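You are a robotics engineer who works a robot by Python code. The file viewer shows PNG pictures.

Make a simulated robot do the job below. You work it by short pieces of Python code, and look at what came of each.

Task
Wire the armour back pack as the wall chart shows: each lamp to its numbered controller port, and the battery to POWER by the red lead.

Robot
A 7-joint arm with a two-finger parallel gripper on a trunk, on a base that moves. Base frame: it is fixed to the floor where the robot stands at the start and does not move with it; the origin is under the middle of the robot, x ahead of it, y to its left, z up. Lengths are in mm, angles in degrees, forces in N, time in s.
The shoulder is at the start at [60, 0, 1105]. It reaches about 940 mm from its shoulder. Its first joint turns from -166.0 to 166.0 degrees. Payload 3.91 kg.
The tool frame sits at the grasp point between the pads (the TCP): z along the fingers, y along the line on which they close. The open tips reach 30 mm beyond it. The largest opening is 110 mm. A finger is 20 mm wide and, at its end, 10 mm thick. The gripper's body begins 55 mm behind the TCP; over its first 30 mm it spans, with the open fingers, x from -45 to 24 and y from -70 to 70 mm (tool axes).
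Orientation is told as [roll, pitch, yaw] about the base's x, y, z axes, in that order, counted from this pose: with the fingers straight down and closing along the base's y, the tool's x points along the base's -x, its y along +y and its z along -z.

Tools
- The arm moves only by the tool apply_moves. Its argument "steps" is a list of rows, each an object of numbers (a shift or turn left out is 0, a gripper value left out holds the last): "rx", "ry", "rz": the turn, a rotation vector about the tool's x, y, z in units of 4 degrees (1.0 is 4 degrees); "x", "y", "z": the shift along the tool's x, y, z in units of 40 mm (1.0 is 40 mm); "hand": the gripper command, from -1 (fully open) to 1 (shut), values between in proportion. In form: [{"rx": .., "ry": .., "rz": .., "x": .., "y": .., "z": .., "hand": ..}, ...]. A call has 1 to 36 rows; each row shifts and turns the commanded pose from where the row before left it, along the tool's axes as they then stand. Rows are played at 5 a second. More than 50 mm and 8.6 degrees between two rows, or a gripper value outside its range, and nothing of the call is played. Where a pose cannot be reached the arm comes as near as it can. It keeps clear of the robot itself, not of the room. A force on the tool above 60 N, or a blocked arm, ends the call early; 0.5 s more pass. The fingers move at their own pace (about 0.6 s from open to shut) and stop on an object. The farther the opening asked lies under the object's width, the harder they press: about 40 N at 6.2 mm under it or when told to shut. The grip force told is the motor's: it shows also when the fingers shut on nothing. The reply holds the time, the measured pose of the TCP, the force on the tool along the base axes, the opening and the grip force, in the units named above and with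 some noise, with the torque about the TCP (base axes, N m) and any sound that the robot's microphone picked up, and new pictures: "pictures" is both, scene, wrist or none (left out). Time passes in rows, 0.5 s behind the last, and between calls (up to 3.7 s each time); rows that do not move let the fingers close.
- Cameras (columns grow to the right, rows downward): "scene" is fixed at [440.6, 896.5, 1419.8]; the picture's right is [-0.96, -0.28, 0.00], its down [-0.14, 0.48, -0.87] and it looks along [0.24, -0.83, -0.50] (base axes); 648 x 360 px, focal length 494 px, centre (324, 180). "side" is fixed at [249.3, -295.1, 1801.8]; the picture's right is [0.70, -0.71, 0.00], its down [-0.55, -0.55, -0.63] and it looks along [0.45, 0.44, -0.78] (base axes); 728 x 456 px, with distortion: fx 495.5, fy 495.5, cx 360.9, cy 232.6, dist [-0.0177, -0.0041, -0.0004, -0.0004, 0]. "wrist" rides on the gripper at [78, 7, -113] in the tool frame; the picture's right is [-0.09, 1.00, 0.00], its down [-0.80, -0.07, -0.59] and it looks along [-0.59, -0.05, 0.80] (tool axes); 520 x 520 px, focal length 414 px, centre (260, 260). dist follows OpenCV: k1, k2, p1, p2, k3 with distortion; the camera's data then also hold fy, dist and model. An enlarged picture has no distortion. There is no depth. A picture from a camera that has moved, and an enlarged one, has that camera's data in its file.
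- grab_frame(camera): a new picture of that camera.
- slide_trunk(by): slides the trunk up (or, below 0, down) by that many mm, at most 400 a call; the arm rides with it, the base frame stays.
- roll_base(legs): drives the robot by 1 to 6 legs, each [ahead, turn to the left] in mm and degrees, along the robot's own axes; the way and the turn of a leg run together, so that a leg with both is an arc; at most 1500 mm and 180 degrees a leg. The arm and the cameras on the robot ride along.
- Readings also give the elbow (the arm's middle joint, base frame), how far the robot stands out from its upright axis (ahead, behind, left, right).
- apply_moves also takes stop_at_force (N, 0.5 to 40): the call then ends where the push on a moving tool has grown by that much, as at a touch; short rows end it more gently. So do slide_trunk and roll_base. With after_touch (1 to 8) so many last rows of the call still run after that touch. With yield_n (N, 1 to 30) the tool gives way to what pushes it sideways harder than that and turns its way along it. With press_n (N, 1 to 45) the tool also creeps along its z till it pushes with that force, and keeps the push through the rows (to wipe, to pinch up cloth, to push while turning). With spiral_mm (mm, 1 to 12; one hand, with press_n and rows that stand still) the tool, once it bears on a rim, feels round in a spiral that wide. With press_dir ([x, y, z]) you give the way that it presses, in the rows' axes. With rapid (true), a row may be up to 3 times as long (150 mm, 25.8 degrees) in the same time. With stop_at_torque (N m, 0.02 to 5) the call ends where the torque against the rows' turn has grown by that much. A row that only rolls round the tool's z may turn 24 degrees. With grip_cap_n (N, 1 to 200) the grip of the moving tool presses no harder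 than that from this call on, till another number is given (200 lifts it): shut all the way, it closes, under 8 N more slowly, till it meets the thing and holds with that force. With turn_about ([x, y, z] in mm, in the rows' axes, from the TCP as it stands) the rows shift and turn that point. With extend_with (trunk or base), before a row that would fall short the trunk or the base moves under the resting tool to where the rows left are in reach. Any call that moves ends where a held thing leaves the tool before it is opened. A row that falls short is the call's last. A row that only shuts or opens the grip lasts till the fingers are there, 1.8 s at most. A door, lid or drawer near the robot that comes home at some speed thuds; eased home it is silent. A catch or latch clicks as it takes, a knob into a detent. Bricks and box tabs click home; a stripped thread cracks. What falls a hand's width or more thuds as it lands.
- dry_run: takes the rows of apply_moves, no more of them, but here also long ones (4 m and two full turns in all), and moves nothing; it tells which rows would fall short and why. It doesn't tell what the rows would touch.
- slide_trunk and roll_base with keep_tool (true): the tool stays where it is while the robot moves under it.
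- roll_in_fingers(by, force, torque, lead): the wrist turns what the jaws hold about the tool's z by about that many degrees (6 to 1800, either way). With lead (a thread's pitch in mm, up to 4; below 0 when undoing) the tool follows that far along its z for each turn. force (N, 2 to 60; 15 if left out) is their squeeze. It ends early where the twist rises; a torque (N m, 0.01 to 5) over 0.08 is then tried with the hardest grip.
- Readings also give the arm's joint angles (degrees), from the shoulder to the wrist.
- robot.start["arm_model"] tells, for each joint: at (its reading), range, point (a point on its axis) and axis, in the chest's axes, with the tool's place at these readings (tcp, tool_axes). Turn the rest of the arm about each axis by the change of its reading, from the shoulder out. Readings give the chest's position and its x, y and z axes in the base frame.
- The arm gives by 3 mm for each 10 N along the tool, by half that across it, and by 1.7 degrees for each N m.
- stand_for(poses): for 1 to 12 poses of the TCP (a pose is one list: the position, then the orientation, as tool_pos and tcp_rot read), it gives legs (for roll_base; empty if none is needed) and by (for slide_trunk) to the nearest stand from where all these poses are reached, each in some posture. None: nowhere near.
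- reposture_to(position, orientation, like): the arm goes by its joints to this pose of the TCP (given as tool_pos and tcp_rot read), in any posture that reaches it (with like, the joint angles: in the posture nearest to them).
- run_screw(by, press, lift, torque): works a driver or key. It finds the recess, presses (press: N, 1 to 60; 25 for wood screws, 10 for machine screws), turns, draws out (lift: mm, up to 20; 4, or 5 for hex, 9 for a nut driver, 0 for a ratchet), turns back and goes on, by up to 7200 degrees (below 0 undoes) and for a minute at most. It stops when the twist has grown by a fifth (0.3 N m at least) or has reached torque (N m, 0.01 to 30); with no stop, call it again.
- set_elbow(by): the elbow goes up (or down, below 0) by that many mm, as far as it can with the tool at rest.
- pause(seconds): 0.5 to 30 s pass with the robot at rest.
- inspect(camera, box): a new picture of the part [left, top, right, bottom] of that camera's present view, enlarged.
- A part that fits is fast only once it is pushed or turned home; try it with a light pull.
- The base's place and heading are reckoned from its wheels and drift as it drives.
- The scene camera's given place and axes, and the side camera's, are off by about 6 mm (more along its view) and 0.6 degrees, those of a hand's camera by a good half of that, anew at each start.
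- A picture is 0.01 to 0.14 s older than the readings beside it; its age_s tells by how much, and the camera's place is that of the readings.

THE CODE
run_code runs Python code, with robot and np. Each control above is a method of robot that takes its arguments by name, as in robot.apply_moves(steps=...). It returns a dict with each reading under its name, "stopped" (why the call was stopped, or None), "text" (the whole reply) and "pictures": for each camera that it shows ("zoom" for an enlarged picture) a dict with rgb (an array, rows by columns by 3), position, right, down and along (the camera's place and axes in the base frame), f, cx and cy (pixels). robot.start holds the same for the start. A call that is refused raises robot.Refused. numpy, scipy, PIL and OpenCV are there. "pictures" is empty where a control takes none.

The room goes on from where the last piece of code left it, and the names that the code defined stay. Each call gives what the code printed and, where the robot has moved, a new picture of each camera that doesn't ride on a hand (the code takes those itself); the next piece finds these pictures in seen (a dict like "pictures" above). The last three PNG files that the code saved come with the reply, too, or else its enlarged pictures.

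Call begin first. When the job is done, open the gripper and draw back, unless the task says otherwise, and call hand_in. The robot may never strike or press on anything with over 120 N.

Request:
begin()

```text
The code runs in /workdir/runs/start0.
time: 0.0
tool_pos: [316.6, -243.9, 1170.4]
tcp_rot: [0.1, 0.1, 0.0]
force: [-0.1, -0.7, -0.4]
torque: [-0.04, -0.01, -0.02]
gripper_width: 110.0
grip_force: 0.1
joint angles: [-18.3, -5.6, -58.3, 117.4, -5.2, 65.7, -37.8]
elbow: [52.9, -35.1, 1483.4]
trunk travel left (down, up): [-550.0, 60.0]
robot x, y, heading: [-2.2, 0.4, 0.1]
stands out: [372.0, 250.0, 258.0, 313.0]
chest position: [-0.4, -1.4, 1104.2]
chest axes: [[1.0, 0.0, 0.0], [0.0, 1.0, 0.0], [0.0, 0.0, 1.0]]
at 0 s; pictures: scene, side
```

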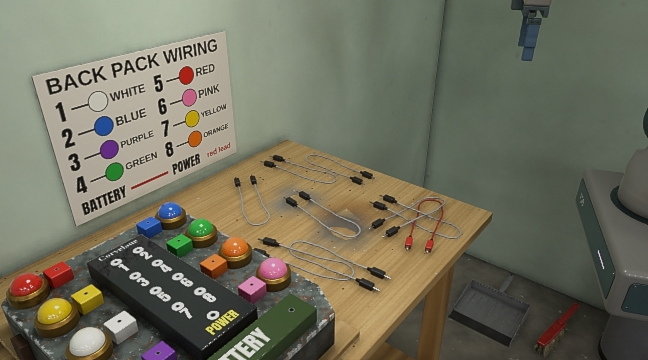

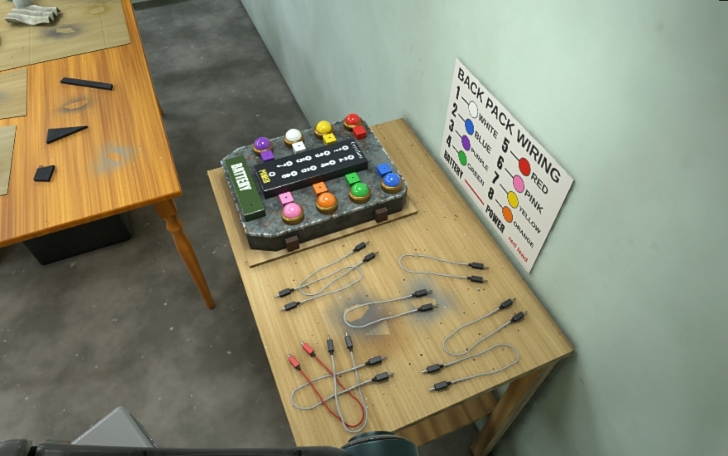

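```python
import numpy as np, cv2
from PIL import Image
print(robot.start.keys())
print(robot.start['text'])
print(robot.start['arm_model'])
def save(p,name):
    Image.fromarray(np.asarray(p['rgb']).astype(np.uint8)).save(name)
r=robot.inspect(camera='side',box=[200,95,430,270]); print(r['text']); print(r['pictures'].keys(), r['pictures']['zoom']['rgb'].shape); save(r['pictures']['zoom'],'a.png')
r=robot.inspect(camera='side',box=[260,225,560,445]); save(r['pictures']['zoom'],'b.png')
r=robot.inspect(camera='scene',box=[20,20,260,230]); save(r['pictures']['zoom'],'c.png')
```

```text
dict_keys(['stopped', 'text', 'time', 'tool_pos', 'tcp_rot', 'force', 'torque', 'gripper_width', 'grip_force', 'joint angles', 'elbow', 'trunk travel left (down, up)', 'robot x, y, heading', 'stands out', 'chest position', 'chest axes', 'pictures', 'arm_model'])
time: 0.0
tool_pos: [316.6, -243.9, 1170.4]
tcp_rot: [0.1, 0.1, 0.0]
force: [-0.1, -0.7, -0.4]
torque: [-0.04, -0.01, -0.02]
gripper_width: 110.0
grip_force: 0.1
joint angles: [-18.3, -5.6, -58.3, 117.4, -5.2, 65.7, -37.8]
elbow: [52.9, -35.1, 1483.4]
trunk travel left (down, up): [-550.0, 60.0]
robot x, y, heading: [-2.2, 0.4, 0.1]
stands out: [372.0, 250.0, 258.0, 313.0]
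chest position: [-0.4, -1.4, 1104.2]
chest axes: [[1.0, 0.0, 0.0], [0.0, 1.0, 0.0], [0.0, 0.0, 1.0]]
{'at': [-18.27, -5.56, -58.32, 117.36, -5.2, 65.67, -37.78], 'range': [[-164.0, 164.0], [-84.0, 118.0], [-147.0, 147.0], [2.0, 147.0], [-164.0, 164.0], [-115.0, 115.0], [-172.0, 172.0]], 'point': [[60.0, 0.0, -159.9], [60.0, 0.0, 0.1], [49.5, -3.5, 113.5], [53.9, -35.9, 380.2], [144.7, -110.6, 368.3], [316.1, -243.5, 270.2], [316.1, -243.5, 200.2]], 'axis': [[0.0, 0.0, -1.0], [-0.3135, 0.9496, 0.0], [-0.0921, -0.0304, 0.9953], [0.6396, 0.7643, 0.0825], [0.7201, -0.5582, -0.4122], [0.6126, 0.7904, 0.0], [-0.0002, 0.0001, -1.0]], 'slides': [False, False, False, False, False, False, False], 'tcp': [316.0, -243.5, 65.2], 'tool_axes': [[-1.0, 0.0, 0.0002], [0.0, 1.0, 0.0001], [-0.0002, 0.0001, -1.0]]}
2.58 times; it has an f, cx and cy of its own
dict_keys(['zoom']) (453, 728, 3)
at 0 s; pictures: a.png, b.png, c.png
```

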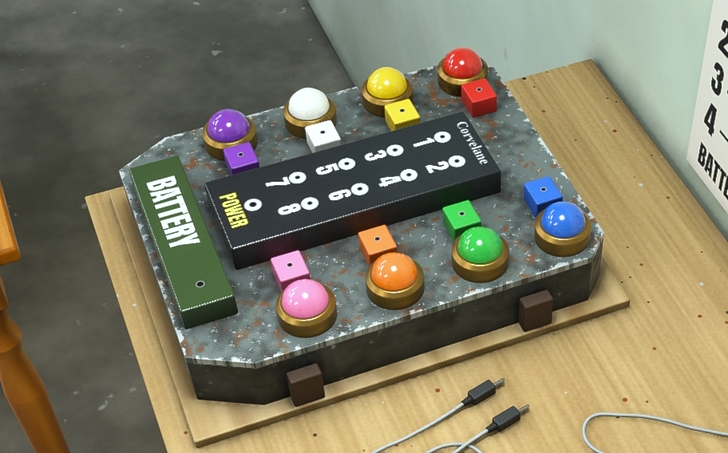

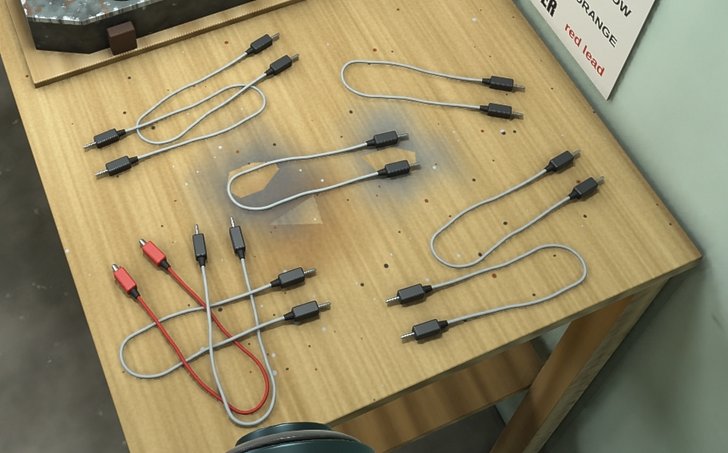

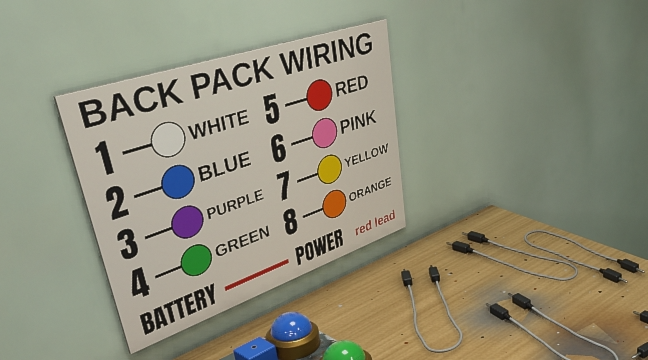

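```python
from scipy.spatial.transform import Rotation as Rot
P0=robot.start['pictures']
for k,v in P0.items(): print(k,{a:b for a,b in v.items() if a!='rgb'})
def ray(p,u,v):
    f=p['f']; fy=p.get('fy',f)
    if p.get('dist') is not None:
        K=np.array([[f,0,p['cx']],[0,fy,p['cy']],[0,0,1.]])
        x,y=cv2.undistortPoints(np.array([[[u,v]]],float),K,np.array(p['dist'],float))[0,0]
    else: x,y=(u-p['cx'])/f,(v-p['cy'])/fy
    d=np.array(p['right'])*x+np.array(p['down'])*y+np.array(p['along'])
    return np.array(p['position'],float),d/np.linalg.norm(d)
def tri(obs):
    A=np.zeros((3,3));b=np.zeros(3);rs=[]
    for p,u,v in obs:
        o,d=ray(p,u,v);M=np.eye(3)-np.outer(d,d);A+=M;b+=M@o;rs.append((o,M))
    X=np.linalg.solve(A,b)
    return X,[round(float(np.linalg.norm(M@(X-o))),2) for o,M in rs]
def onz(p,u,v,z):
    o,d=ray(p,u,v);return o+d*(z-o[2])/d[2]
def proj(p,X):
    d=np.array(X,float)-np.array(p['position']);x,y,z=d@np.array(p['right']),d@np.array(p['down']),d@np.array(p['along'])
    return np.array([p['cx']+p['f']*x/z,p['cy']+p.get('fy',p['f'])*y/z])
np.set_printoptions(precision=1,suppress=True,linewidth=160)
sc,sd=P0['scene'],P0['side']
for n,a,b in [('corner wall',(289,141),(574,351)),('power',(213,314),(271,174)),('batt',(292,309),(251,205)),('blue',(150,221),(384,168)),('red',(58,268),(359,129)),('pink',(252,283),(286,197)),('redplug',(409,243),(294,361)),('white',(120,321),(298,146))]:
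    print(n,*tri([(sc,*a),(sd,*b)]))
r=robot.grab_frame(camera='wrist'); print({a:b for a,b in r['pictures']['wrist'].items() if a!='rgb'}); save(r['pictures']['wrist'],'a.png')
r=robot.inspect(camera='scene',box=[220,130,500,310]); save(r['pictures']['zoom'],'b.png')
r=robot.inspect(camera='scene',box=[0,190,340,360]); save(r['pictures']['zoom'],'c.png')
```

```text
scene {'position': array([ 440.6,  896.5, 1419.8]), 'right': array([-0.961 , -0.2765,  0.    ]), 'down': array([-0.1371,  0.4766, -0.8684]), 'along': array([ 0.2401, -0.8345, -0.4959]), 'f': 494.5, 'cx': 324.0, 'cy': 180.0, 'age_s': 0.039}
wrist {'position': array([ 236.7, -236. , 1284.5]), 'right': array([8.800e-02, 9.961e-01, 4.000e-04]), 'down': array([ 0.8016, -0.071 ,  0.5938]), 'along': array([ 0.5915, -0.0519, -0.8047]), 'f': 414.2, 'cx': 260.0, 'cy': 260.0, 'age_s': 0.047}
side {'position': array([ 249.3, -295.1, 1801.8]), 'right': array([ 0.7031, -0.7111,  0.    ]), 'down': array([-0.5546, -0.5483, -0.6259]), 'along': array([ 0.4451,  0.4401, -0.7799]), 'f': 495.5, 'cx': 360.9, 'cy': 232.6, 'fy': 495.5, 'dist': array([-0.0177, -0.0041, -0.0004, -0.0004,  0.    ]), 'model': 'radial', 'age_s': 0.024}
corner wall [ 890.1 -294.3  825.3] [4.72, 4.72]
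power [714.7 476.4 942.6] [0.79, 0.79]
batt [619.6 433.8 937.4] [0.91, 0.91]
blue [929.3 297.9 934.2] [2.84, 2.84]
red [991.  447.2 935.3] [3.06, 3.06]
pink [694.5 397.2 934.3] [1.56, 1.56]
redplug [478.6 109.4 834.4] [17.44, 17.44]
white [833.  514.1 934.3] [1.78, 1.78]
{'position': array([ 236.7, -236. , 1284.5]), 'right': array([0.1, 1. , 0. ]), 'down': array([ 0.8, -0.1,  0.6]), 'along': array([ 0.6, -0.1, -0.8]), 'f': 414.2, 'cx': 260.0, 'cy': 260.0, 'age_s': 0.047}
at 0 s; pictures: a.png, b.png, c.png
```

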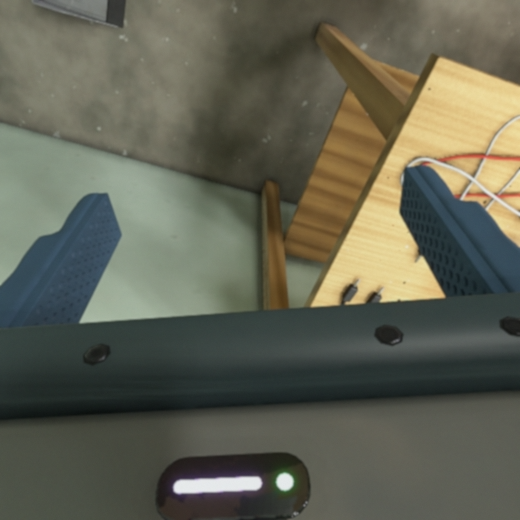

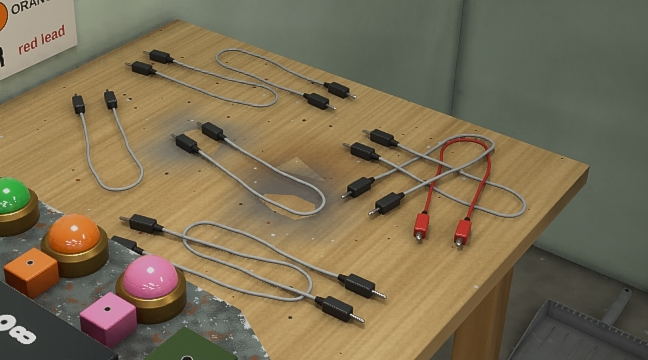

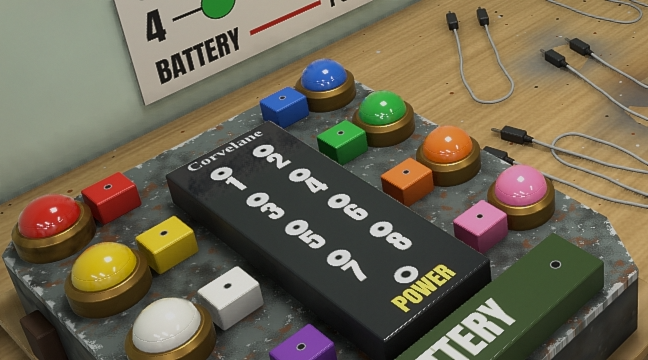

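```python
np.set_printoptions(precision=2,suppress=True,linewidth=160)
def ortho(p,z,x0,x1,y0,y1,s=1.0,grid=100):
    # top view: up = +x, left = +y
    xs=np.arange(x1,x0,-1/s); ys=np.arange(y1,y0,-1/s)
    X,Y=np.meshgrid(xs,ys,indexing='ij')
    D=np.stack([X,Y,np.full_like(X,z)],-1)-np.array(p['position'])
    x=D@np.array(p['right']);y=D@np.array(p['down']);w=D@np.array(p['along'])
    x=x/w;y=y/w
    if p.get('dist') is not None:
        k1,k2,p1,p2,k3=p['dist'];r2=x*x+y*y;g=1+k1*r2+k2*r2**2+k3*r2**3
        x,y=x*g+2*p1*x*y+p2*(r2+2*x*x),y*g+p1*(r2+2*y*y)+2*p2*x*y
    u=(p['cx']+p['f']*x).astype(np.float32);v=(p['cy']+p.get('fy',p['f'])*y).astype(np.float32)
    im=cv2.remap(np.asarray(p['rgb']).astype(np.uint8),u,v,cv2.INTER_CUBIC)
    if grid:
        for gx in np.arange(np.ceil(x0/grid)*grid,x1,grid):
            r=int((x1-gx)*s);cv2.line(im,(0,r),(12,r),(255,255,0),1);cv2.putText(im,str(int(gx)),(14,r+4),0,0.4,(255,255,0),1)
            for gy in np.arange(np.ceil(y0/grid)*grid,y1,grid):
                cv2.drawMarker(im,(int((y1-gy)*s),r),(0,255,255),cv2.MARKER_CROSS,6,1)
        for gy in np.arange(np.ceil(y0/grid)*grid,y1,grid):
            c=int((y1-gy)*s);cv2.putText(im,str(int(gy)),(c-12,12),0,0.4,(255,255,0),1)
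    return im
Image.fromarray(ortho(sd,828,200,1300,-400,800,0.8)).save('a.png')
Image.fromarray(ortho(sd,938,500,1150,150,750,1.3)).save('b.png')
```

```text
at 0 s; pictures: a.png, b.png
```

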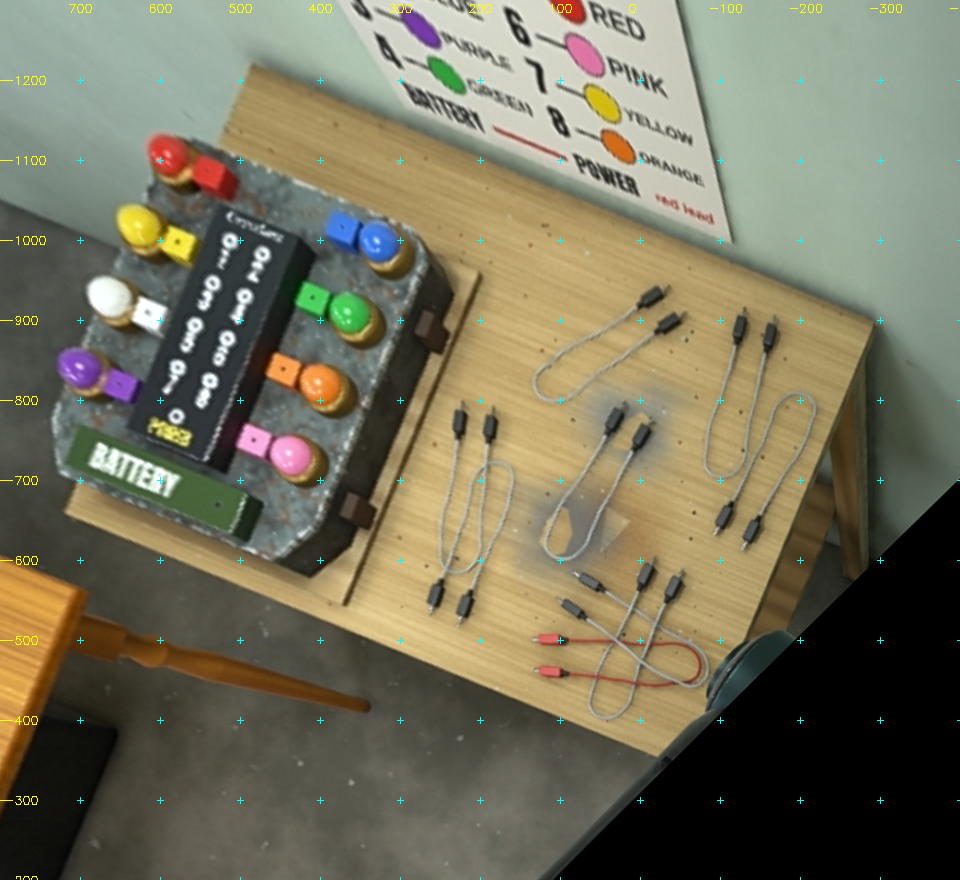

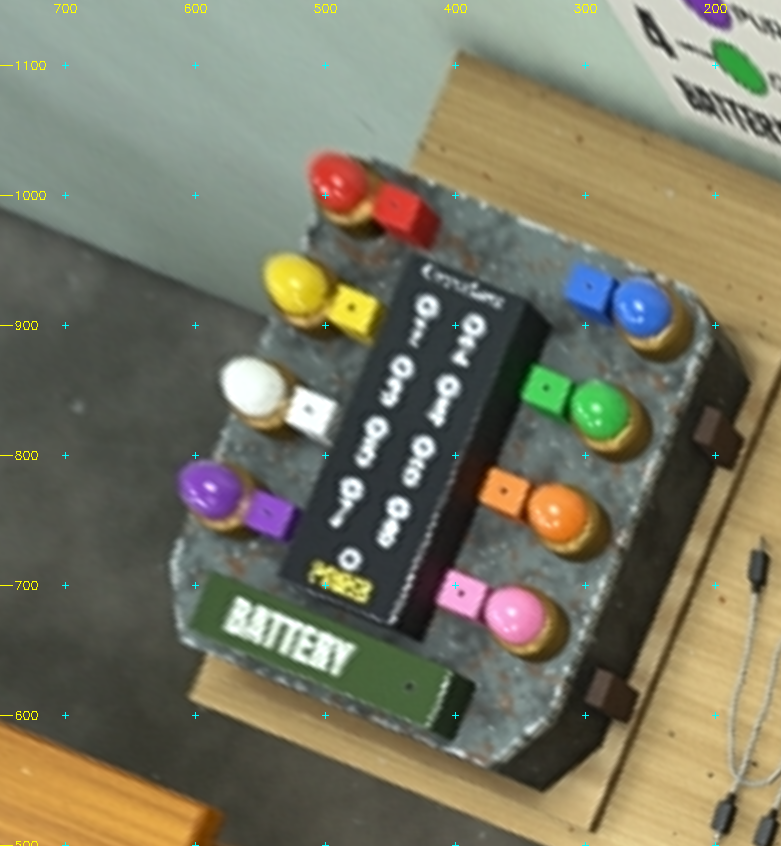

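```python
import time
R0=np.diag([-1.,1,-1])
def rpy2R(a): return Rot.from_euler('xyz',a,degrees=True).as_matrix()@R0
def R2rpy(R): return Rot.from_matrix(R@R0).as_euler('xyz',degrees=True)
r=robot.inspect(camera='scene',box=[470,0,600,72]); save(r['pictures']['zoom'],'a.png')
r=robot.grab_frame(camera='wrist');print(r['text'], r.keys())
L=[robot.pause(seconds=0.5) for i in range(4)]
print(L[0]['text'])
for l in L: print(l['tool_pos'],l['tcp_rot'],l['force'],l['joint angles'])
print(tri([(sc,492,213),(sd,262,331)]))
for uv in [(206,171),(402,118),(574,351),(296,442),(182,192),(0,247),(213,308)]:
    print(uv,onz(sd,*uv,828),onz(sd,*uv,750),onz(sd,*uv,0))
print(onz(sc,492,213,828),onz(sc,289,141,828))
```

```text
taken dict_keys(['stopped', 'text', 'taken', 'pictures'])
time: 0.5
tool_pos: [316.7, -243.9, 1170.4]
tcp_rot: [0.1, 0.1, 0.0]
force: [-0.7, 0.5, 0.0]
mean force: [0.52, 0.18, 0.33]
torque: [-0.01, 0.02, -0.02]
gripper_width: 110.0
grip_force: 0.0
joint angles: [-18.3, -5.6, -58.3, 117.4, -5.2, 65.7, -37.8]
elbow: [52.9, -35.1, 1483.4]
trunk travel left (down, up): [-550.0, 60.0]
robot x, y, heading: [-2.2, 0.4, 0.1]
stands out: [372.0, 250.0, 258.0, 313.0]
chest position: [-0.4, -1.4, 1104.2]
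chest axes: [[1.0, 0.0, 0.0], [0.0, 1.0, 0.0], [0.0, 0.0, 1.0]]
[316.7, -243.9, 1170.4] [0.1, 0.1, 0.0] [-0.7, 0.5, 0.0] [-18.3, -5.6, -58.3, 117.4, -5.2, 65.7, -37.8]
[316.6, -243.9, 1170.4] [0.1, 0.1, 0.0] [-0.2, 1.0, 1.1] [-18.3, -5.6, -58.3, 117.4, -5.2, 65.7, -37.8]
[316.6, -243.9, 1170.4] [0.1, 0.1, 0.0] [0.0, -0.7, -0.2] [-18.3, -5.6, -58.3, 117.4, -5.2, 65.7, -37.8]
[316.6, -243.9, 1170.4] [0.1, 0.1, 0.0] [1.5, -0.7, 0.3] [-18.3, -5.6, -58.3, 117.4, -5.2, 65.7, -37.8]
(array([394.83, 146.89, 964.52]), [34.24, 34.24])
(206, 171) [657.14 718.96 828.  ] [689.8  800.18 750.  ] [1003.91 1581.19    0.  ]
(402, 118) [1218.28  483.86  828.  ] [1295.89  546.26  750.  ] [2042.18 1146.2     0.  ]
(574, 351) [ 893.95 -294.17  828.  ] [ 945.59 -294.09  750.  ] [1442.09 -293.38    0.  ]
(296, 442) [358.62 -14.85 828.  ] [367.38   7.6  750.  ] [451.58 223.45   0.  ]
(182, 192) [565.08 697.16 828.  ] [590.37 776.64 750.  ] [ 833.58 1540.86    0.  ]
(0, 247) [141.29 859.94 828.  ] [132.64 952.46 750.  ] [  49.46 1842.05    0.  ]
(213, 308) [416.48 338.01 828.  ] [429.87 388.73 750.  ] [558.63 876.34  -0.  ]
[338.52 -61.57 828.  ] [ 882.2  -283.91  828.  ]
at 2 s; pictures: scene, side, a.png
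```

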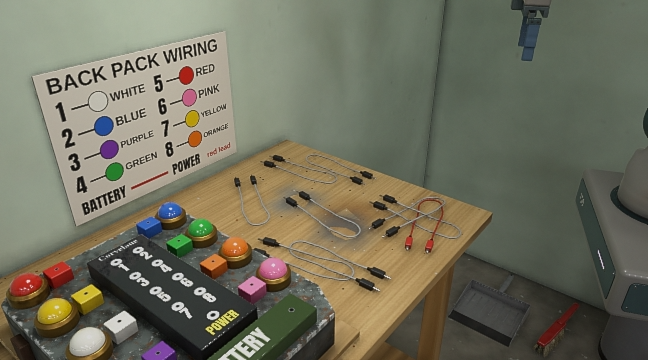

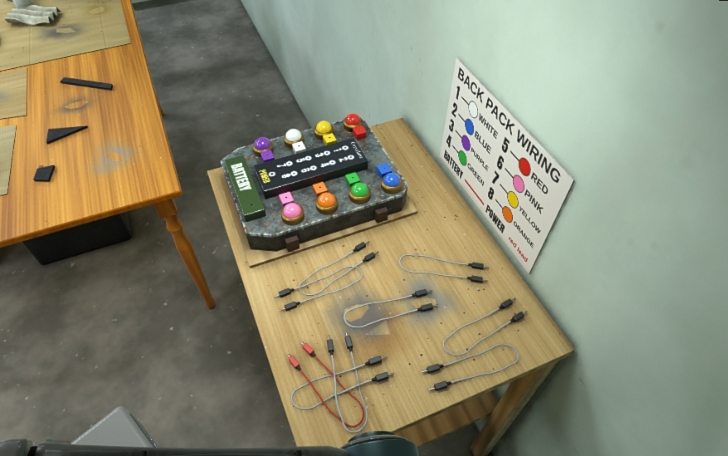

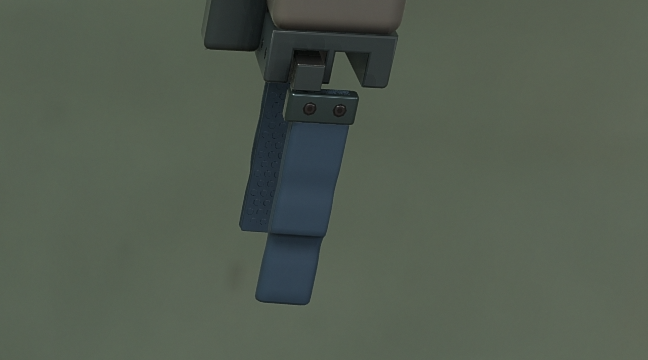

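```python
import inspect as _insp
LIB='''
import numpy as np, cv2
from PIL import Image
from scipy.spatial.transform import Rotation as Rot
class S: pass
st=S(); st.last=None; st.hand=-1.0
def upd(r):
    if 'tool_pos' in r: st.last=r
    return r
def pose(r=None):
    r=r or st.last
    return np.array(r['tool_pos'],float), rpy2R(r['tcp_rot'])
def brief(r=None):
    r=r or st.last
    print('t',r['time'],'pos',r['tool_pos'],'rot',r['tcp_rot'],'F',r.get('mean force',r['force']),'w',r['gripper_width'],'gf',r['grip_force'],'q',r['joint angles'],'STOP:'+str(r['stopped']) if r['stopped'] else '')
    ex=[l for l in r['text'].split('\\n') if l.split(':')[0] not in ('time','tool_pos','tcp_rot','force','mean force','torque','gripper_width','grip_force','joint angles','elbow','trunk travel left (down, up)','robot x, y, heading','stands out','chest position','chest axes')]
    if ex: print('   ',ex)
def w2h(w): return float(np.clip(1-2*w/110.,-1,1))
def mkrows(p0,Ra,way,step=30,rstep=6,hand=None):
    rows=[];p=np.array(p0,float);R=Ra.copy()
    for pt,Rt in way:
        pt=np.array(pt,float)
        if Rt is None: Rt=R
        rv=Rot.from_matrix(R.T@Rt).as_rotvec()
        n=int(max(1,np.ceil(np.linalg.norm(pt-p)/step),np.ceil(np.degrees(np.linalg.norm(rv))/rstep)))
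        dp=(pt-p)/n;dR=Rot.from_rotvec(rv/n).as_matrix()
        for i in range(n):
            d=R.T@dp/40; a=np.degrees(rv/n)/4
            row=dict(x=float(d[0]),y=float(d[1]),z=float(d[2]),rx=float(a[0]),ry=float(a[1]),rz=float(a[2]))
            if hand is not None: row['hand']=hand
            rows.append(row);R=R@dR;p=p+dp
    return rows
def play(rows,**kw):
    for i in range(0,len(rows),36):
        r=upd(robot.apply_moves(steps=rows[i:i+36],**kw))
        if r['stopped']: break
    return r
def go(p,R=None,step=30,rstep=6,w=None,**kw):
    p0,Ra=pose()
    r=play(mkrows(p0,Ra,[(p,R)],step,rstep,None if w is None else w2h(w)),**kw)
    return r
def grip(w,**kw):
    return upd(robot.apply_moves(steps=[{'hand':w2h(w)}],**kw))
def snap(cam='wrist',box=None):
    r=robot.grab_frame(camera=cam) if box is None else robot.inspect(camera=cam,box=[int(b) for b in box])
    p=dict(r['pictures'][cam if box is None else 'zoom']); p['tp'],p['tR']=pose(); p['cam']=cam
    return p
TH=np.radians(-22.3)
RT=Rot.from_euler('z',TH).as_matrix()
def T2B(u,v,z): return RT@np.array([u,v,z],float)
def B2T(p): return RT.T@np.array(p,float)
'''
exec(LIB)
upd(robot.pause(seconds=0.5))
r=upd(robot.roll_base(legs=[[0,66],[520,0],[0,-88.3]])); brief(); print(r['robot x, y, heading'],r['stands out'])
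```

```text
t 12.3 pos [401.1, 138.8, 1169.8] rot [0.0, 0.0, -21.4] F [0.3, 0.6, -0.2] w 110.0 gf 0.0 q [-18.2, -5.5, -58.3, 117.4, -5.1, 65.6, -37.8] 
[198.7, 481.1, -21.4] [372.0, 258.0, 258.0, 313.0]
at 12 s; pictures: scene, side
```

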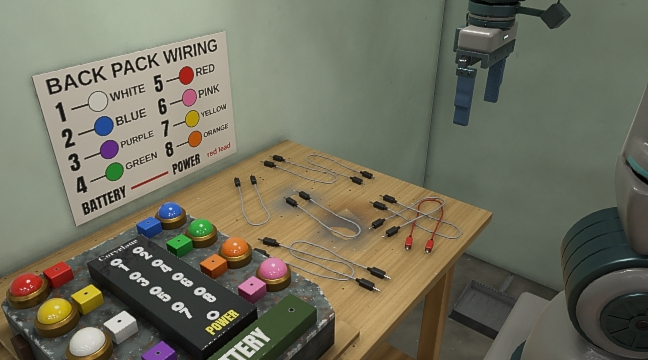

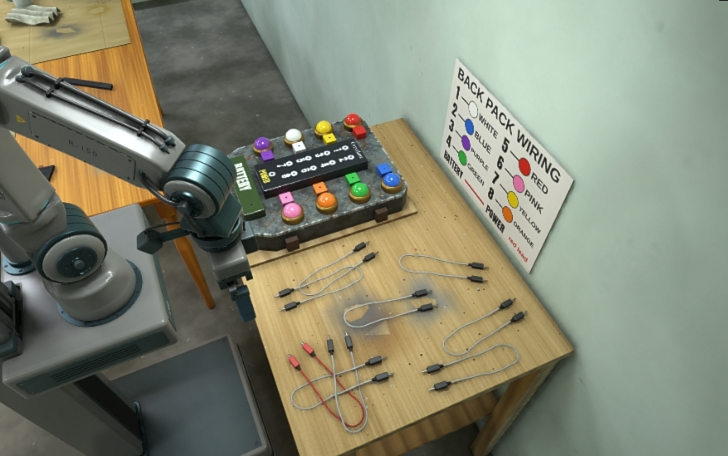

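```python
def Rt(yaw,pitch,roll=0): return RT@Rot.from_euler('ZYX',[yaw,pitch,roll],degrees=True).as_matrix()@R0
g=snap('scene',[430,0,600,140]); save(g,'c.png')
upd(robot.slide_trunk(by=40))
go(T2B(520,250,1080),Rt(0,25)); brief()
V=[]
p=snap(); V.append(p); save(p,'a.png')
go(T2B(680,330,1080),Rt(0,25)); brief()
p=snap(); V.append(p); save(p,'b.png')
```

```text
t 15.7 pos [576.3, 33.7, 1078.7] rot [0.1, 25.4, -22.3] F [-0.9, -0.1, -0.2] w 110.0 gf 0.1 q [1.4, 51.3, -46.4, 75.2, 18.3, 86.3, -45.0] 
    ["joints allow a turn about the tool's z of: [240.0, -150.0]"]
t 17.4 pos [743.3, 48.1, 1081.8] rot [-0.2, 24.8, -22.2] F [-0.1, -0.3, 0.3] w 110.0 gf 0.2 q [11.6, 74.0, -37.5, 16.4, 26.3, 115.6, -23.1] 
    ['out of reach, approached as far as the arm can: row 6 (row 6: joint 6 at its end (1 is at the shoulder); short by 10.0 mm and 0.0 degrees)', "joints allow a turn about the tool's z of: [200.0, -150.0]"]
at 17 s; pictures: scene, side, c.png, a.png, b.png
```

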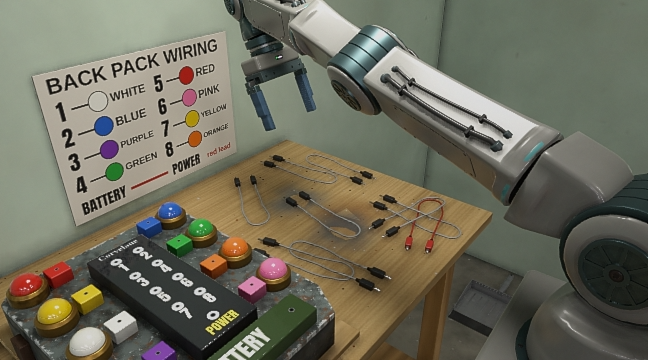

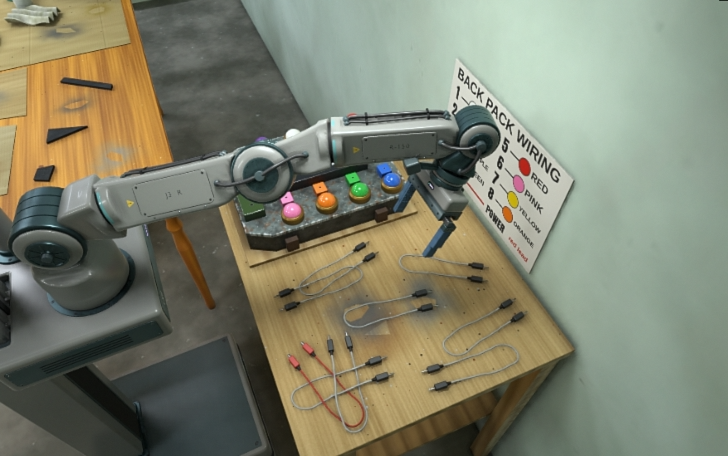

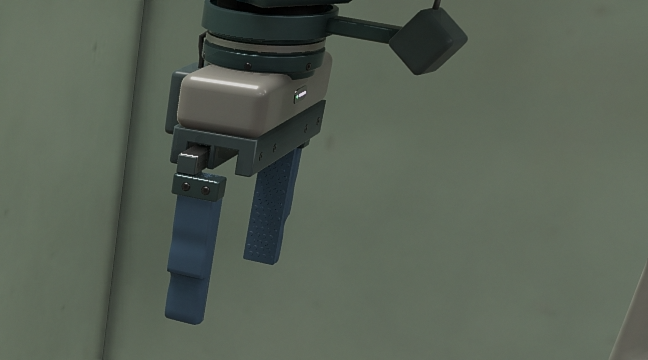

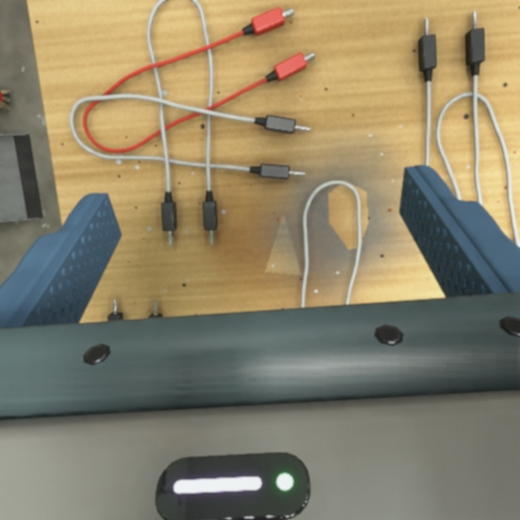

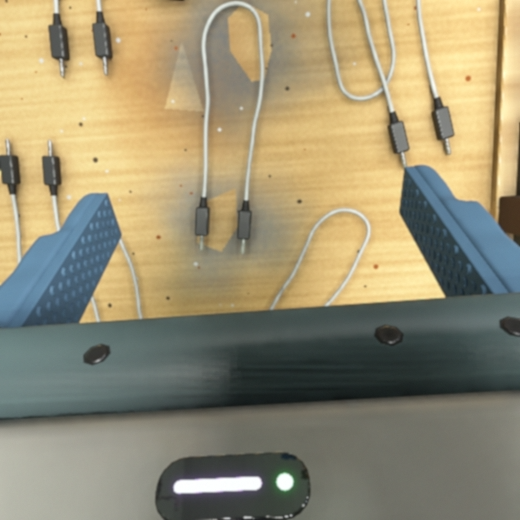

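```python
# nominal hand-eye from the picture's data
def he_from(p):
    Rc=np.stack([p['right'],p['down'],p['along']],1)
    return p['tR'].T@(np.array(p['position'])-p['tp']), p['tR'].T@Rc
HE0=he_from(V[0]); print(HE0, he_from(V[1]))
def lookpose(target,R,dist,px=(260,160)):
    d=HE0[1]@np.array([(px[0]-260)/414.2,(px[1]-260)/414.2,1]); d/=np.linalg.norm(d)
    return np.array(target)-R@(d*dist+HE0[0])
def dry(p,R):
    p0,Ra=pose(); rows=mkrows(p0,Ra,[(p,R)],60,12)
    return robot.dry_run(steps=rows)['text']
C=[]
for tgt,yaw,pit,d in [((586,711,938),0,10,400),((520,711,938),0,0,300),((650,711,938),0,0,300)]:
    R=Rt(yaw,pit); pp=lookpose(T2B(*tgt),R,d); print(B2T(pp),dry(pp,R))
    go(pp,R); brief(); upd(robot.pause(seconds=0.5)); C.append(snap())
for i,p in enumerate(C): save(p,'abc'[i]+'.png')
```

```text
(array([  78.59,    7.01, -113.89]), array([[-0.09, -0.8 , -0.59],
       [ 1.  , -0.07, -0.05],
       [ 0.  , -0.59,  0.8 ]])) (array([  79.75,    8.18, -113.55]), array([[-0.09, -0.8 , -0.59],
       [ 1.  , -0.07, -0.05],
       [-0.  , -0.6 ,  0.8 ]]))
[ 555.19  718.16 1202.04] every row is in reach
t 20.8 pos [789.4, 452.1, 1202.3] rot [0.2, 9.7, -22.4] F [0.5, -0.7, -0.4] w 110.0 gf 0.0 q [-39.8, 32.9, -33.0, 75.0, 19.3, 86.7, 7.9] 
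    ["joints allow a turn about the tool's z of: [190.0, -200.0]"]
[ 482.5   714.62 1100.54] every row is in reach
t 22.8 pos [715.6, 477.4, 1101.4] rot [-0.2, -0.1, -22.4] F [-0.1, -0.7, -0.2] w 110.0 gf 0.1 q [-52.1, 23.0, -35.3, 108.0, 16.1, 53.9, 10.6] 
    ["joints allow a turn about the tool's z of: [200.0, -200.0]"]
[ 612.5   714.62 1100.54] every row is in reach
t 24.8 pos [839.6, 430.7, 1101.1] rot [0.1, 0.0, -21.9] F [0.7, -0.7, 0.6] w 110.0 gf 0.1 q [-37.5, 40.3, -30.7, 79.1, 21.1, 66.4, 4.9] 
    ["joints allow a turn about the tool's z of: [190.0, -220.0]"]
at 25 s; pictures: scene, side, a.png, b.png, c.png
```

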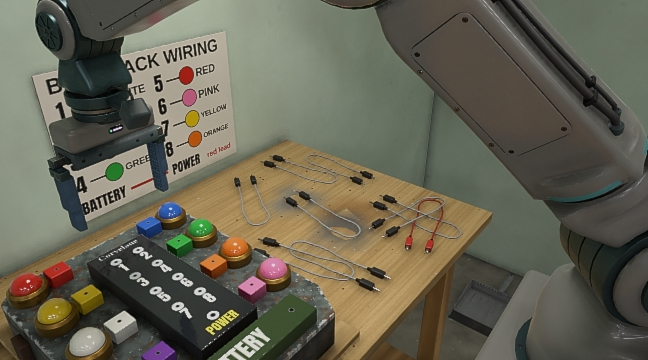

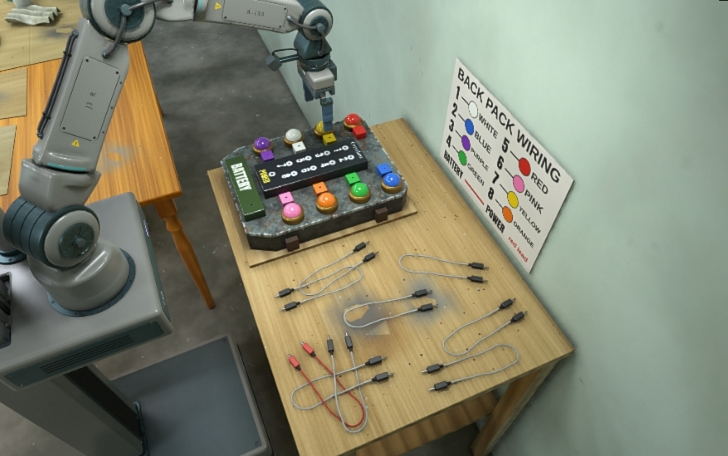

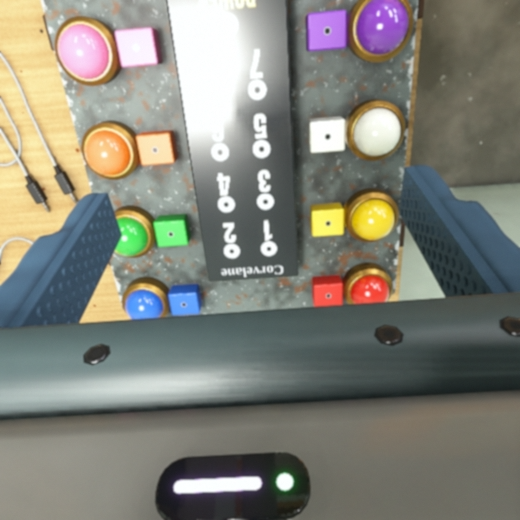

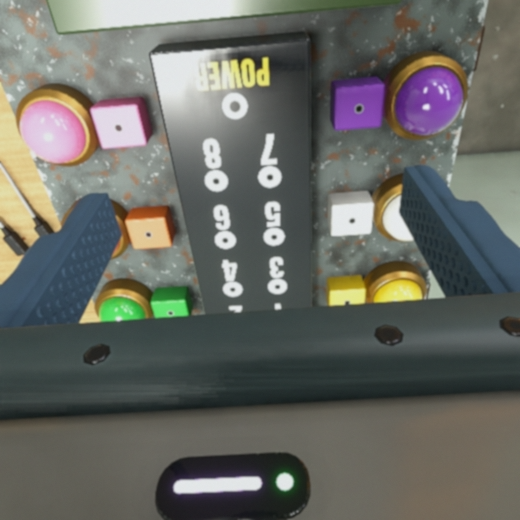

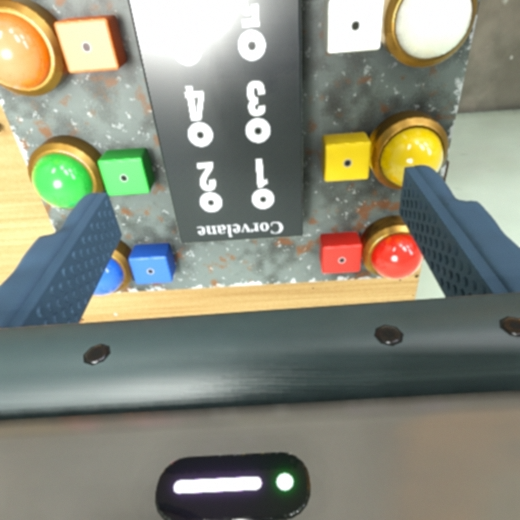

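```python
for p in C: print(he_from(p)[0], Rot.from_matrix(he_from(p)[1]).as_rotvec(degrees=True))
obs={'purple':[(0,328,31),(1,359,108)],'white':[(0,327,136),(1,353,214),(2,355,25)],'yellow':[(0,328,221),(1,346,304),(2,347,163)],
'red':[(0,328,295),(2,341,260)],'pink':[(0,135,47),(1,119,128)],'orange':[(0,154,149),(1,148,235),(2,86,47)],'green':[(0,170,232),(2,124,178)],'blue':[(0,184,304),(2,150,272)],
'1':[(0,268,249),(2,263,198)],'2':[(0,231,251),(2,211,201)],'3':[(0,265,201),(1,278,287),(2,258,131)],'4':[(0,226,205),(1,232,289),(2,200,134)],'5':[(0,262,149),(1,274,237),(2,252,45)],'6':[(0,220,152),(1,225,240)],'7':[(0,257,91),(1,269,176)]}
SK={}
for k,o in obs.items():
    X,e=tri([(C[i],u,v) for i,u,v in o]); SK[k]=X; print(k,X,B2T(X),e)
SK['8']=onz(C[1],216,180,SK['7'][2]); SK['P']=onz(C[1],235,106,SK['7'][2]); SK['B']=SK['P']+np.array([619.6-714.7,433.8-476.4,-5])
def zoomat(X,half=43,cam='wrist'):
    p=snap(cam); u,v=proj(p,X); W,H=p['rgb'].shape[1],p['rgb'].shape[0]
    u=np.clip(u,half,W-half); v=np.clip(v,half,H-half)
    return snap(cam,[round(u-half),round(v-half),round(u+half),round(v+half)])
def tile(ims,n=3):
    ims=[np.asarray(i['rgb'] if isinstance(i,dict) else i).astype(np.uint8) for i in ims]
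    h=max(i.shape[0] for i in ims);w=max(i.shape[1] for i in ims)
    out=np.zeros((h*((len(ims)+n-1)//n),w*min(n,len(ims)),3),np.uint8)
    for k,i in enumerate(ims): out[(k//n)*h:(k//n)*h+i.shape[0],(k%n)*w:(k%n)*w+i.shape[1]]=i
    return Image.fromarray(out)
Z=[zoomat(SK[k]) for k in ['3','yellow','green','orange']]
print({a:b for a,b in Z[0].items() if a!='rgb'},Z[0]['rgb'].shape)
tile(Z,2).save('a.png')
```

```text
[  80.58    8.25 -114.32] [-27.48 -30.09  91.49]
[  81.21    7.19 -112.91] [-27.46 -30.18  91.47]
[  79.24    7.42 -113.39] [-27.45 -30.18  91.32]
purple [746.9  535.62 930.54] [487.79 778.98 930.54] [0.4, 0.4]
white [826.56 502.27 923.14] [574.15 778.35 923.14] [0.93, 1.06, 1.05]
yellow [899.27 467.6  941.7 ] [654.58 773.86 941.7 ] [1.45, 0.57, 0.88]
red [991.12 432.02 922.06] [753.06 775.8  922.06] [0.64, 0.64]
pink [682.62 385.85 934.92] [485.15 616.02 934.92] [0.06, 0.06]
orange [760.75 353.1  938.2 ] [569.87 615.36 938.2 ] [0.25, 0.14, 0.12]
green [837.27 322.95 943.65] [652.1  616.5  943.65] [0.34, 0.34]
blue [915.27 289.84 944.24] [736.84 615.47 944.24] [0.76, 0.76]
1 [917.98 392.62 897.89] [700.34 711.59 897.89] [0.3, 0.3]
2 [890.74 360.78 922.54] [687.22 671.79 922.54] [0.87, 0.87]
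3 [850.62 423.16 945.67] [626.44 714.29 945.67] [0.43, 0.38, 0.75]
4 [836.41 387.16 943.64] [626.94 675.58 943.64] [1.44, 0.35, 1.24]
5 [804.82 442.8  944.49] [576.6  715.08 944.49] [1.22, 0.22, 1.01]
6 [790.76 407.03 942.51] [577.17 676.64 942.51] [0.44, 0.44]
7 [760.49 461.25 936.79] [528.59 715.32 936.79] [0.46, 0.46]
{'position': array([ 768.4,  466.1, 1212.7]), 'right': array([ 0.45,  0.89, -0.  ]), 'down': array([ 0.72, -0.36,  0.59]), 'along': array([ 0.53, -0.27, -0.8 ]), 'f': 2504.2, 'cx': 266.0, 'cy': 1040.0, 'age_s': 0.03, 'tp': array([ 839.1,  429.6, 1099.3]), 'tR': array([[-0.93,  0.38,  0.  ],
       [ 0.38,  0.93,  0.  ],
       [ 0.  ,  0.  , -1.  ]]), 'cam': 'wrist'} (520, 520, 3)
at 25 s; pictures: a.png
```

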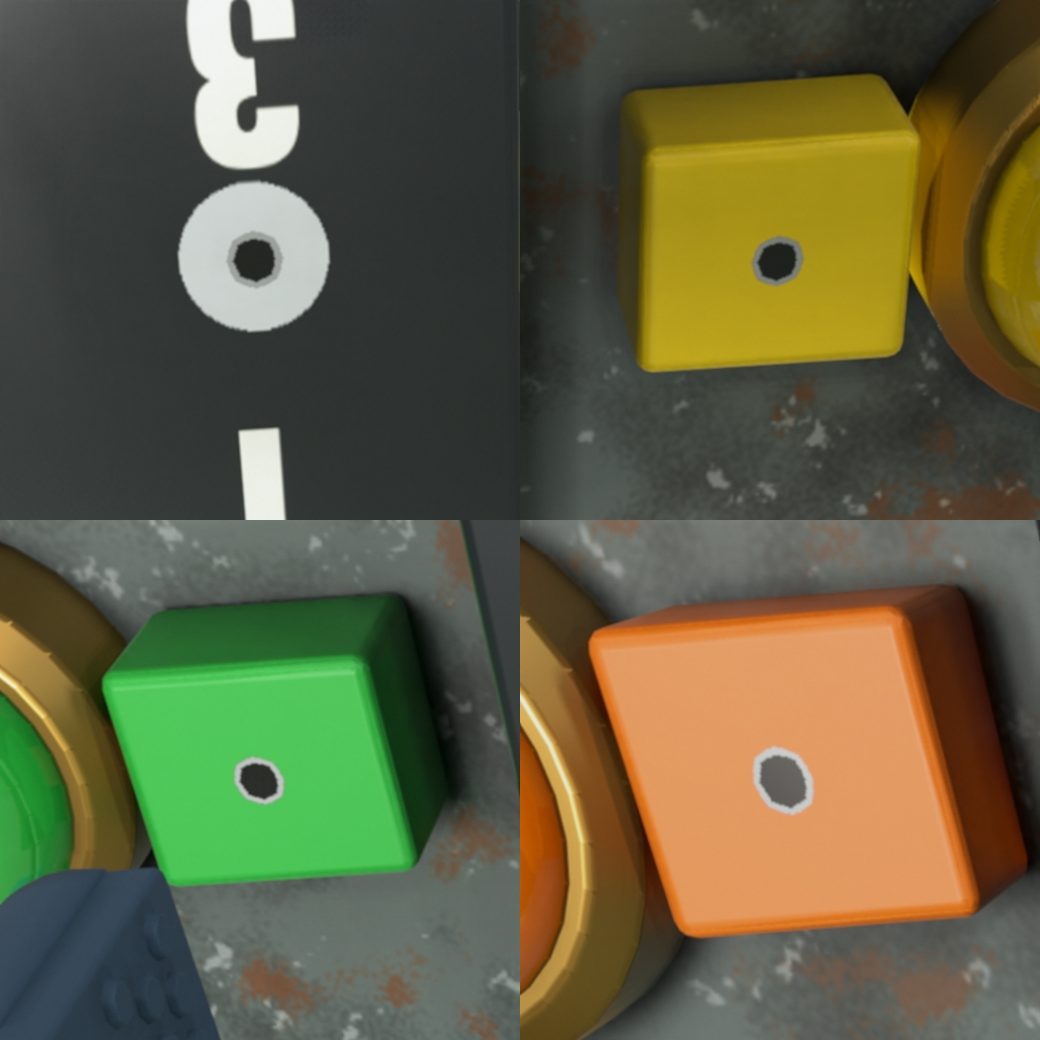

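```python
np.set_printoptions(precision=3,suppress=True,linewidth=160)
for i in range(5):
    r=upd(robot.pause(seconds=0.5)); p=snap(); print(r['time'],r['tool_pos'],r['tcp_rot'],r['chest position'],p['position'],p['along'],he_from(p)[0])
p=snap(); print(p['position'],p['along'])
go(st.last['tool_pos']+np.array([0,0,20.]),Rt(0,0)); 
r=st.last;p=snap(); print(r['time'],r['tool_pos'],r['tcp_rot'],r['chest position'],p['position'],p['along'],he_from(p)[0])
for i in range(5):
    r=upd(robot.pause(seconds=0.5)); p=snap(); print(r['time'],r['tool_pos'],r['tcp_rot'],r['chest position'],p['position'],p['along'],he_from(p)[0])
r=upd(robot.apply_moves(steps=[{}],pictures='wrist'));p=dict(r['pictures']['wrist']);p['tp'],p['tR']=pose(); print(r['time'],r['tool_pos'],r['tcp_rot'],r['chest position'],p['position'],p['along'],he_from(p)[0])
```

```text
25.8 [839.0, 429.6, 1099.4] [0.1, 0.0, -22.1] [195.5, 480.9, 1145.1] [ 768.3  466.2 1212.8] [ 0.528 -0.271 -0.805] [  79.275    7.51  -113.387]
26.3 [839.0, 429.6, 1099.3] [0.1, 0.0, -22.1] [195.5, 480.9, 1145.1] [ 768.3  466.2 1212.8] [ 0.528 -0.271 -0.805] [  79.275    7.51  -113.487]
26.9 [839.0, 429.6, 1099.3] [0.1, 0.0, -22.1] [195.5, 480.9, 1145.1] [ 768.3  466.2 1212.7] [ 0.528 -0.271 -0.805] [  79.275    7.51  -113.387]
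27.4 [839.0, 429.6, 1099.3] [0.1, 0.0, -22.1] [195.5, 480.9, 1145.1] [ 768.3  466.2 1212.7] [ 0.528 -0.271 -0.805] [  79.275    7.51  -113.387]
27.9 [839.0, 429.6, 1099.3] [0.1, 0.0, -22.1] [195.5, 480.9, 1145.1] [ 768.3  466.2 1212.7] [ 0.528 -0.271 -0.805] [  79.275    7.51  -113.387]
[ 768.3  466.2 1212.7] [ 0.528 -0.271 -0.805]
28.6 [839.1, 430.9, 1117.4] [-0.1, -0.1, -22.4] [195.7, 480.8, 1145.5] [ 768.2  466.9 1232.4] [ 0.527 -0.274 -0.805] [  79.068    6.065 -115.149]
29.1 [838.8, 431.2, 1117.8] [0.0, -0.1, -22.4] [195.4, 480.9, 1145.5] [ 767.9  467.2 1232.6] [ 0.527 -0.274 -0.804] [  79.068    6.266 -114.938]
29.6 [838.9, 431.2, 1117.7] [0.0, -0.1, -22.4] [195.5, 480.9, 1145.5] [ 768.   467.2 1232.5] [ 0.527 -0.274 -0.804] [  79.068    6.266 -114.938]
30.1 [838.9, 431.1, 1117.7] [0.0, -0.1, -22.4] [195.5, 480.9, 1145.5] [ 768.   467.2 1232.6] [ 0.527 -0.274 -0.804] [  79.106    6.358 -115.038]
30.6 [838.9, 431.2, 1117.7] [0.0, -0.1, -22.4] [195.5, 480.9, 1145.5] [ 768.   467.2 1232.6] [ 0.527 -0.274 -0.804] [  79.068    6.266 -115.038]
31.1 [838.9, 431.1, 1117.7] [0.0, -0.1, -22.4] [195.5, 480.9, 1145.5] [ 768.   467.2 1232.6] [ 0.527 -0.274 -0.804] [  79.106    6.358 -115.038]
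31.4 [838.9, 431.2, 1117.7] [0.0, -0.1, -22.4] [195.5, 480.9, 1145.5] [ 768.   467.2 1232.6] [ 0.527 -0.274 -0.804] [  79.068    6.266 -115.038]
at 31 s; pictures: scene, side
```

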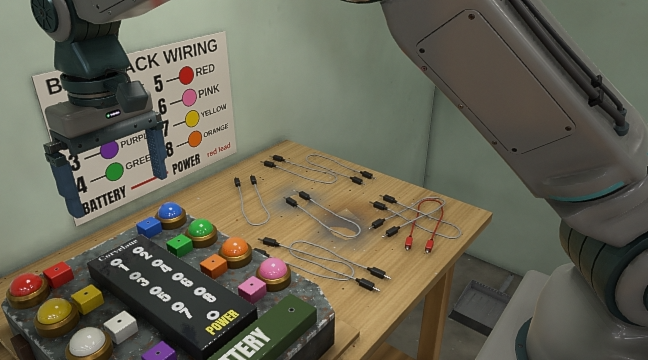

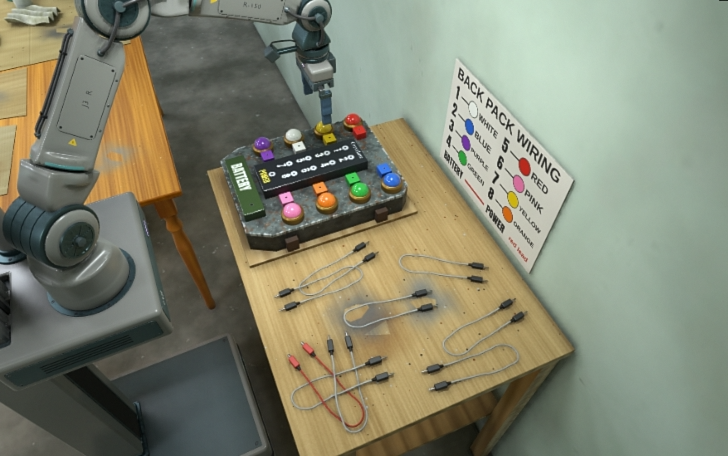

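```python
np.set_printoptions(precision=2,suppress=True,linewidth=160)
for k in SK:
    t=B2T(SK[k]); 
SKT={'purple':(487,778,934),'white':(570,777,934),'yellow':(656,776,934),'red':(743,775,934),'pink':(485,616,934),'orange':(570,615,934),'green':(655,615,934),'blue':(741,614,934),
 '1':(678,714,942),'2':(678,675,942),'3':(628,714,942),'4':(628,675,942),'5':(578,715,942),'6':(578,676,942),'7':(527,715,942),'8':(527,676,942),'P':(475,695,942),'B':(403,620,937)}
SK={k:T2B(*v) for k,v in SKT.items()}
def findhole(z,X,search=130):
    im=np.asarray(z['rgb']).astype(np.float32); g=im.mean(2) 
    d=np.linalg.norm(np.array(X)-z['position']); rad=z['f']*2.2/d
    u,v=proj(z,X)
    gs=cv2.GaussianBlur(g,(0,0),1.5)
    best=None
    for th in np.linspace(gs.min()+8,min(gs.max(),230),14):
        n,lab,stt,cen=cv2.connectedComponentsWithStats((gs<th).astype(np.uint8))
        for i in range(1,n):
            a=stt[i,4]
            if not(0.35*np.pi*rad**2<a<1.6*np.pi*rad**2): continue
            if np.hypot(cen[i][0]-u,cen[i][1]-v)>search: continue
            m=(lab==i).astype(np.uint8)
            ys,xs=np.nonzero(m); ev=np.linalg.eigvalsh(np.cov(xs,ys))
            fill=a/(4*np.pi*np.sqrt(ev[0]*ev[1]))
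            if fill<0.96 or ev[0]/ev[1]<0.15: continue
            ring=cv2.dilate(m,np.ones((9,9),np.uint8))-cv2.dilate(m,np.ones((3,3),np.uint8))
            lo,hi=g[m>0].mean(),g[ring>0].mean()
            s=(hi-lo)*(1-abs((th-lo)/(hi-lo+1e-6)-0.5))
            if hi-lo>35 and (best is None or s>best[0]): best=(s,cen[i][0]+0.5,cen[i][1]+0.5)
    return best
def visible(p,X,m=12):
    u,v=proj(p,X)
    if not(m<u<520-m and m<v<322-u*0.055-m): return False
    if u<128 and v>188: return False
    if u>395 and v>160: return False
    return True
OBS=[]
def collect():
    upd(robot.pause(seconds=1.0)); p=snap(); n=0; ee=[]
    for k,X in SK.items():
        if not visible(p,X): continue
        z=zoomat(X); b=findhole(z,X)
        if b:
            zz={a:c for a,c in z.items() if a!='rgb'}; OBS.append((len(VIEWS),k,zz,b[1],b[2])); ee.append(k)
    VIEWS.append(p); print(len(VIEWS)-1,ee)
VIEWS=[]
t0=time.time(); collect(); print(time.time()-t0)
for tgt,yaw,pit,d in [((470,690,938),0,-5,300),((470,690,938),50,0,300),((600,690,938),90,-5,300),((690,690,938),60,5,300),((690,690,938),-60,0,300),((560,690,938),-90,-5,300),((450,680,938),-90,10,300)]:
    R=Rt(yaw,pit); pp=lookpose(T2B(*tgt),R,d); t=dry(pp,R); print(B2T(pp),t)
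    if 'every row' in t:
        go(pp,R); collect()
tile(VIEWS[1:5],2).save('a.png');tile(VIEWS[5:],2).save('b.png')
```

```text
0 ['white', 'yellow', 'red', 'orange', 'green', 'blue', '1', '2', '3', '4', '5', '6']
12.521684169769287
[ 418.48  693.62 1096.65] every row is in reach
1 ['purple', 'white', 'pink', 'orange', '5', '6', '7', '8']
[ 443.12  663.6  1100.54] every row is in reach
2 ['purple', 'pink', 'orange', '3', '5', '6', '7', '8']
[ 596.38  638.48 1096.65] every row is in reach
3 ['white', 'yellow', 'pink', 'orange', 'green', 'blue', '1', '2', '3', '4', '5', '6', '7', '8']
[ 675.27  671.73 1103.19] every row is in reach
4 ['yellow', 'red', 'green', 'blue', '1', '2', '3', '4', '5', '6', '7']
[ 674.39  724.28 1100.54] every row is in reach
5 ['red', 'orange', 'green', 'blue', '1', '2', '4', '6']
[ 563.62  741.52 1096.65] every row is in reach
6 ['purple', 'pink', 'orange', 'green', '1', '3', '4', '5', '6', '7', '8']
[ 453.62  688.7  1104.58] every row is in reach
7 ['pink', '5', '6', '7', '8']
at 55 s; pictures: scene, side, a.png, b.png
```

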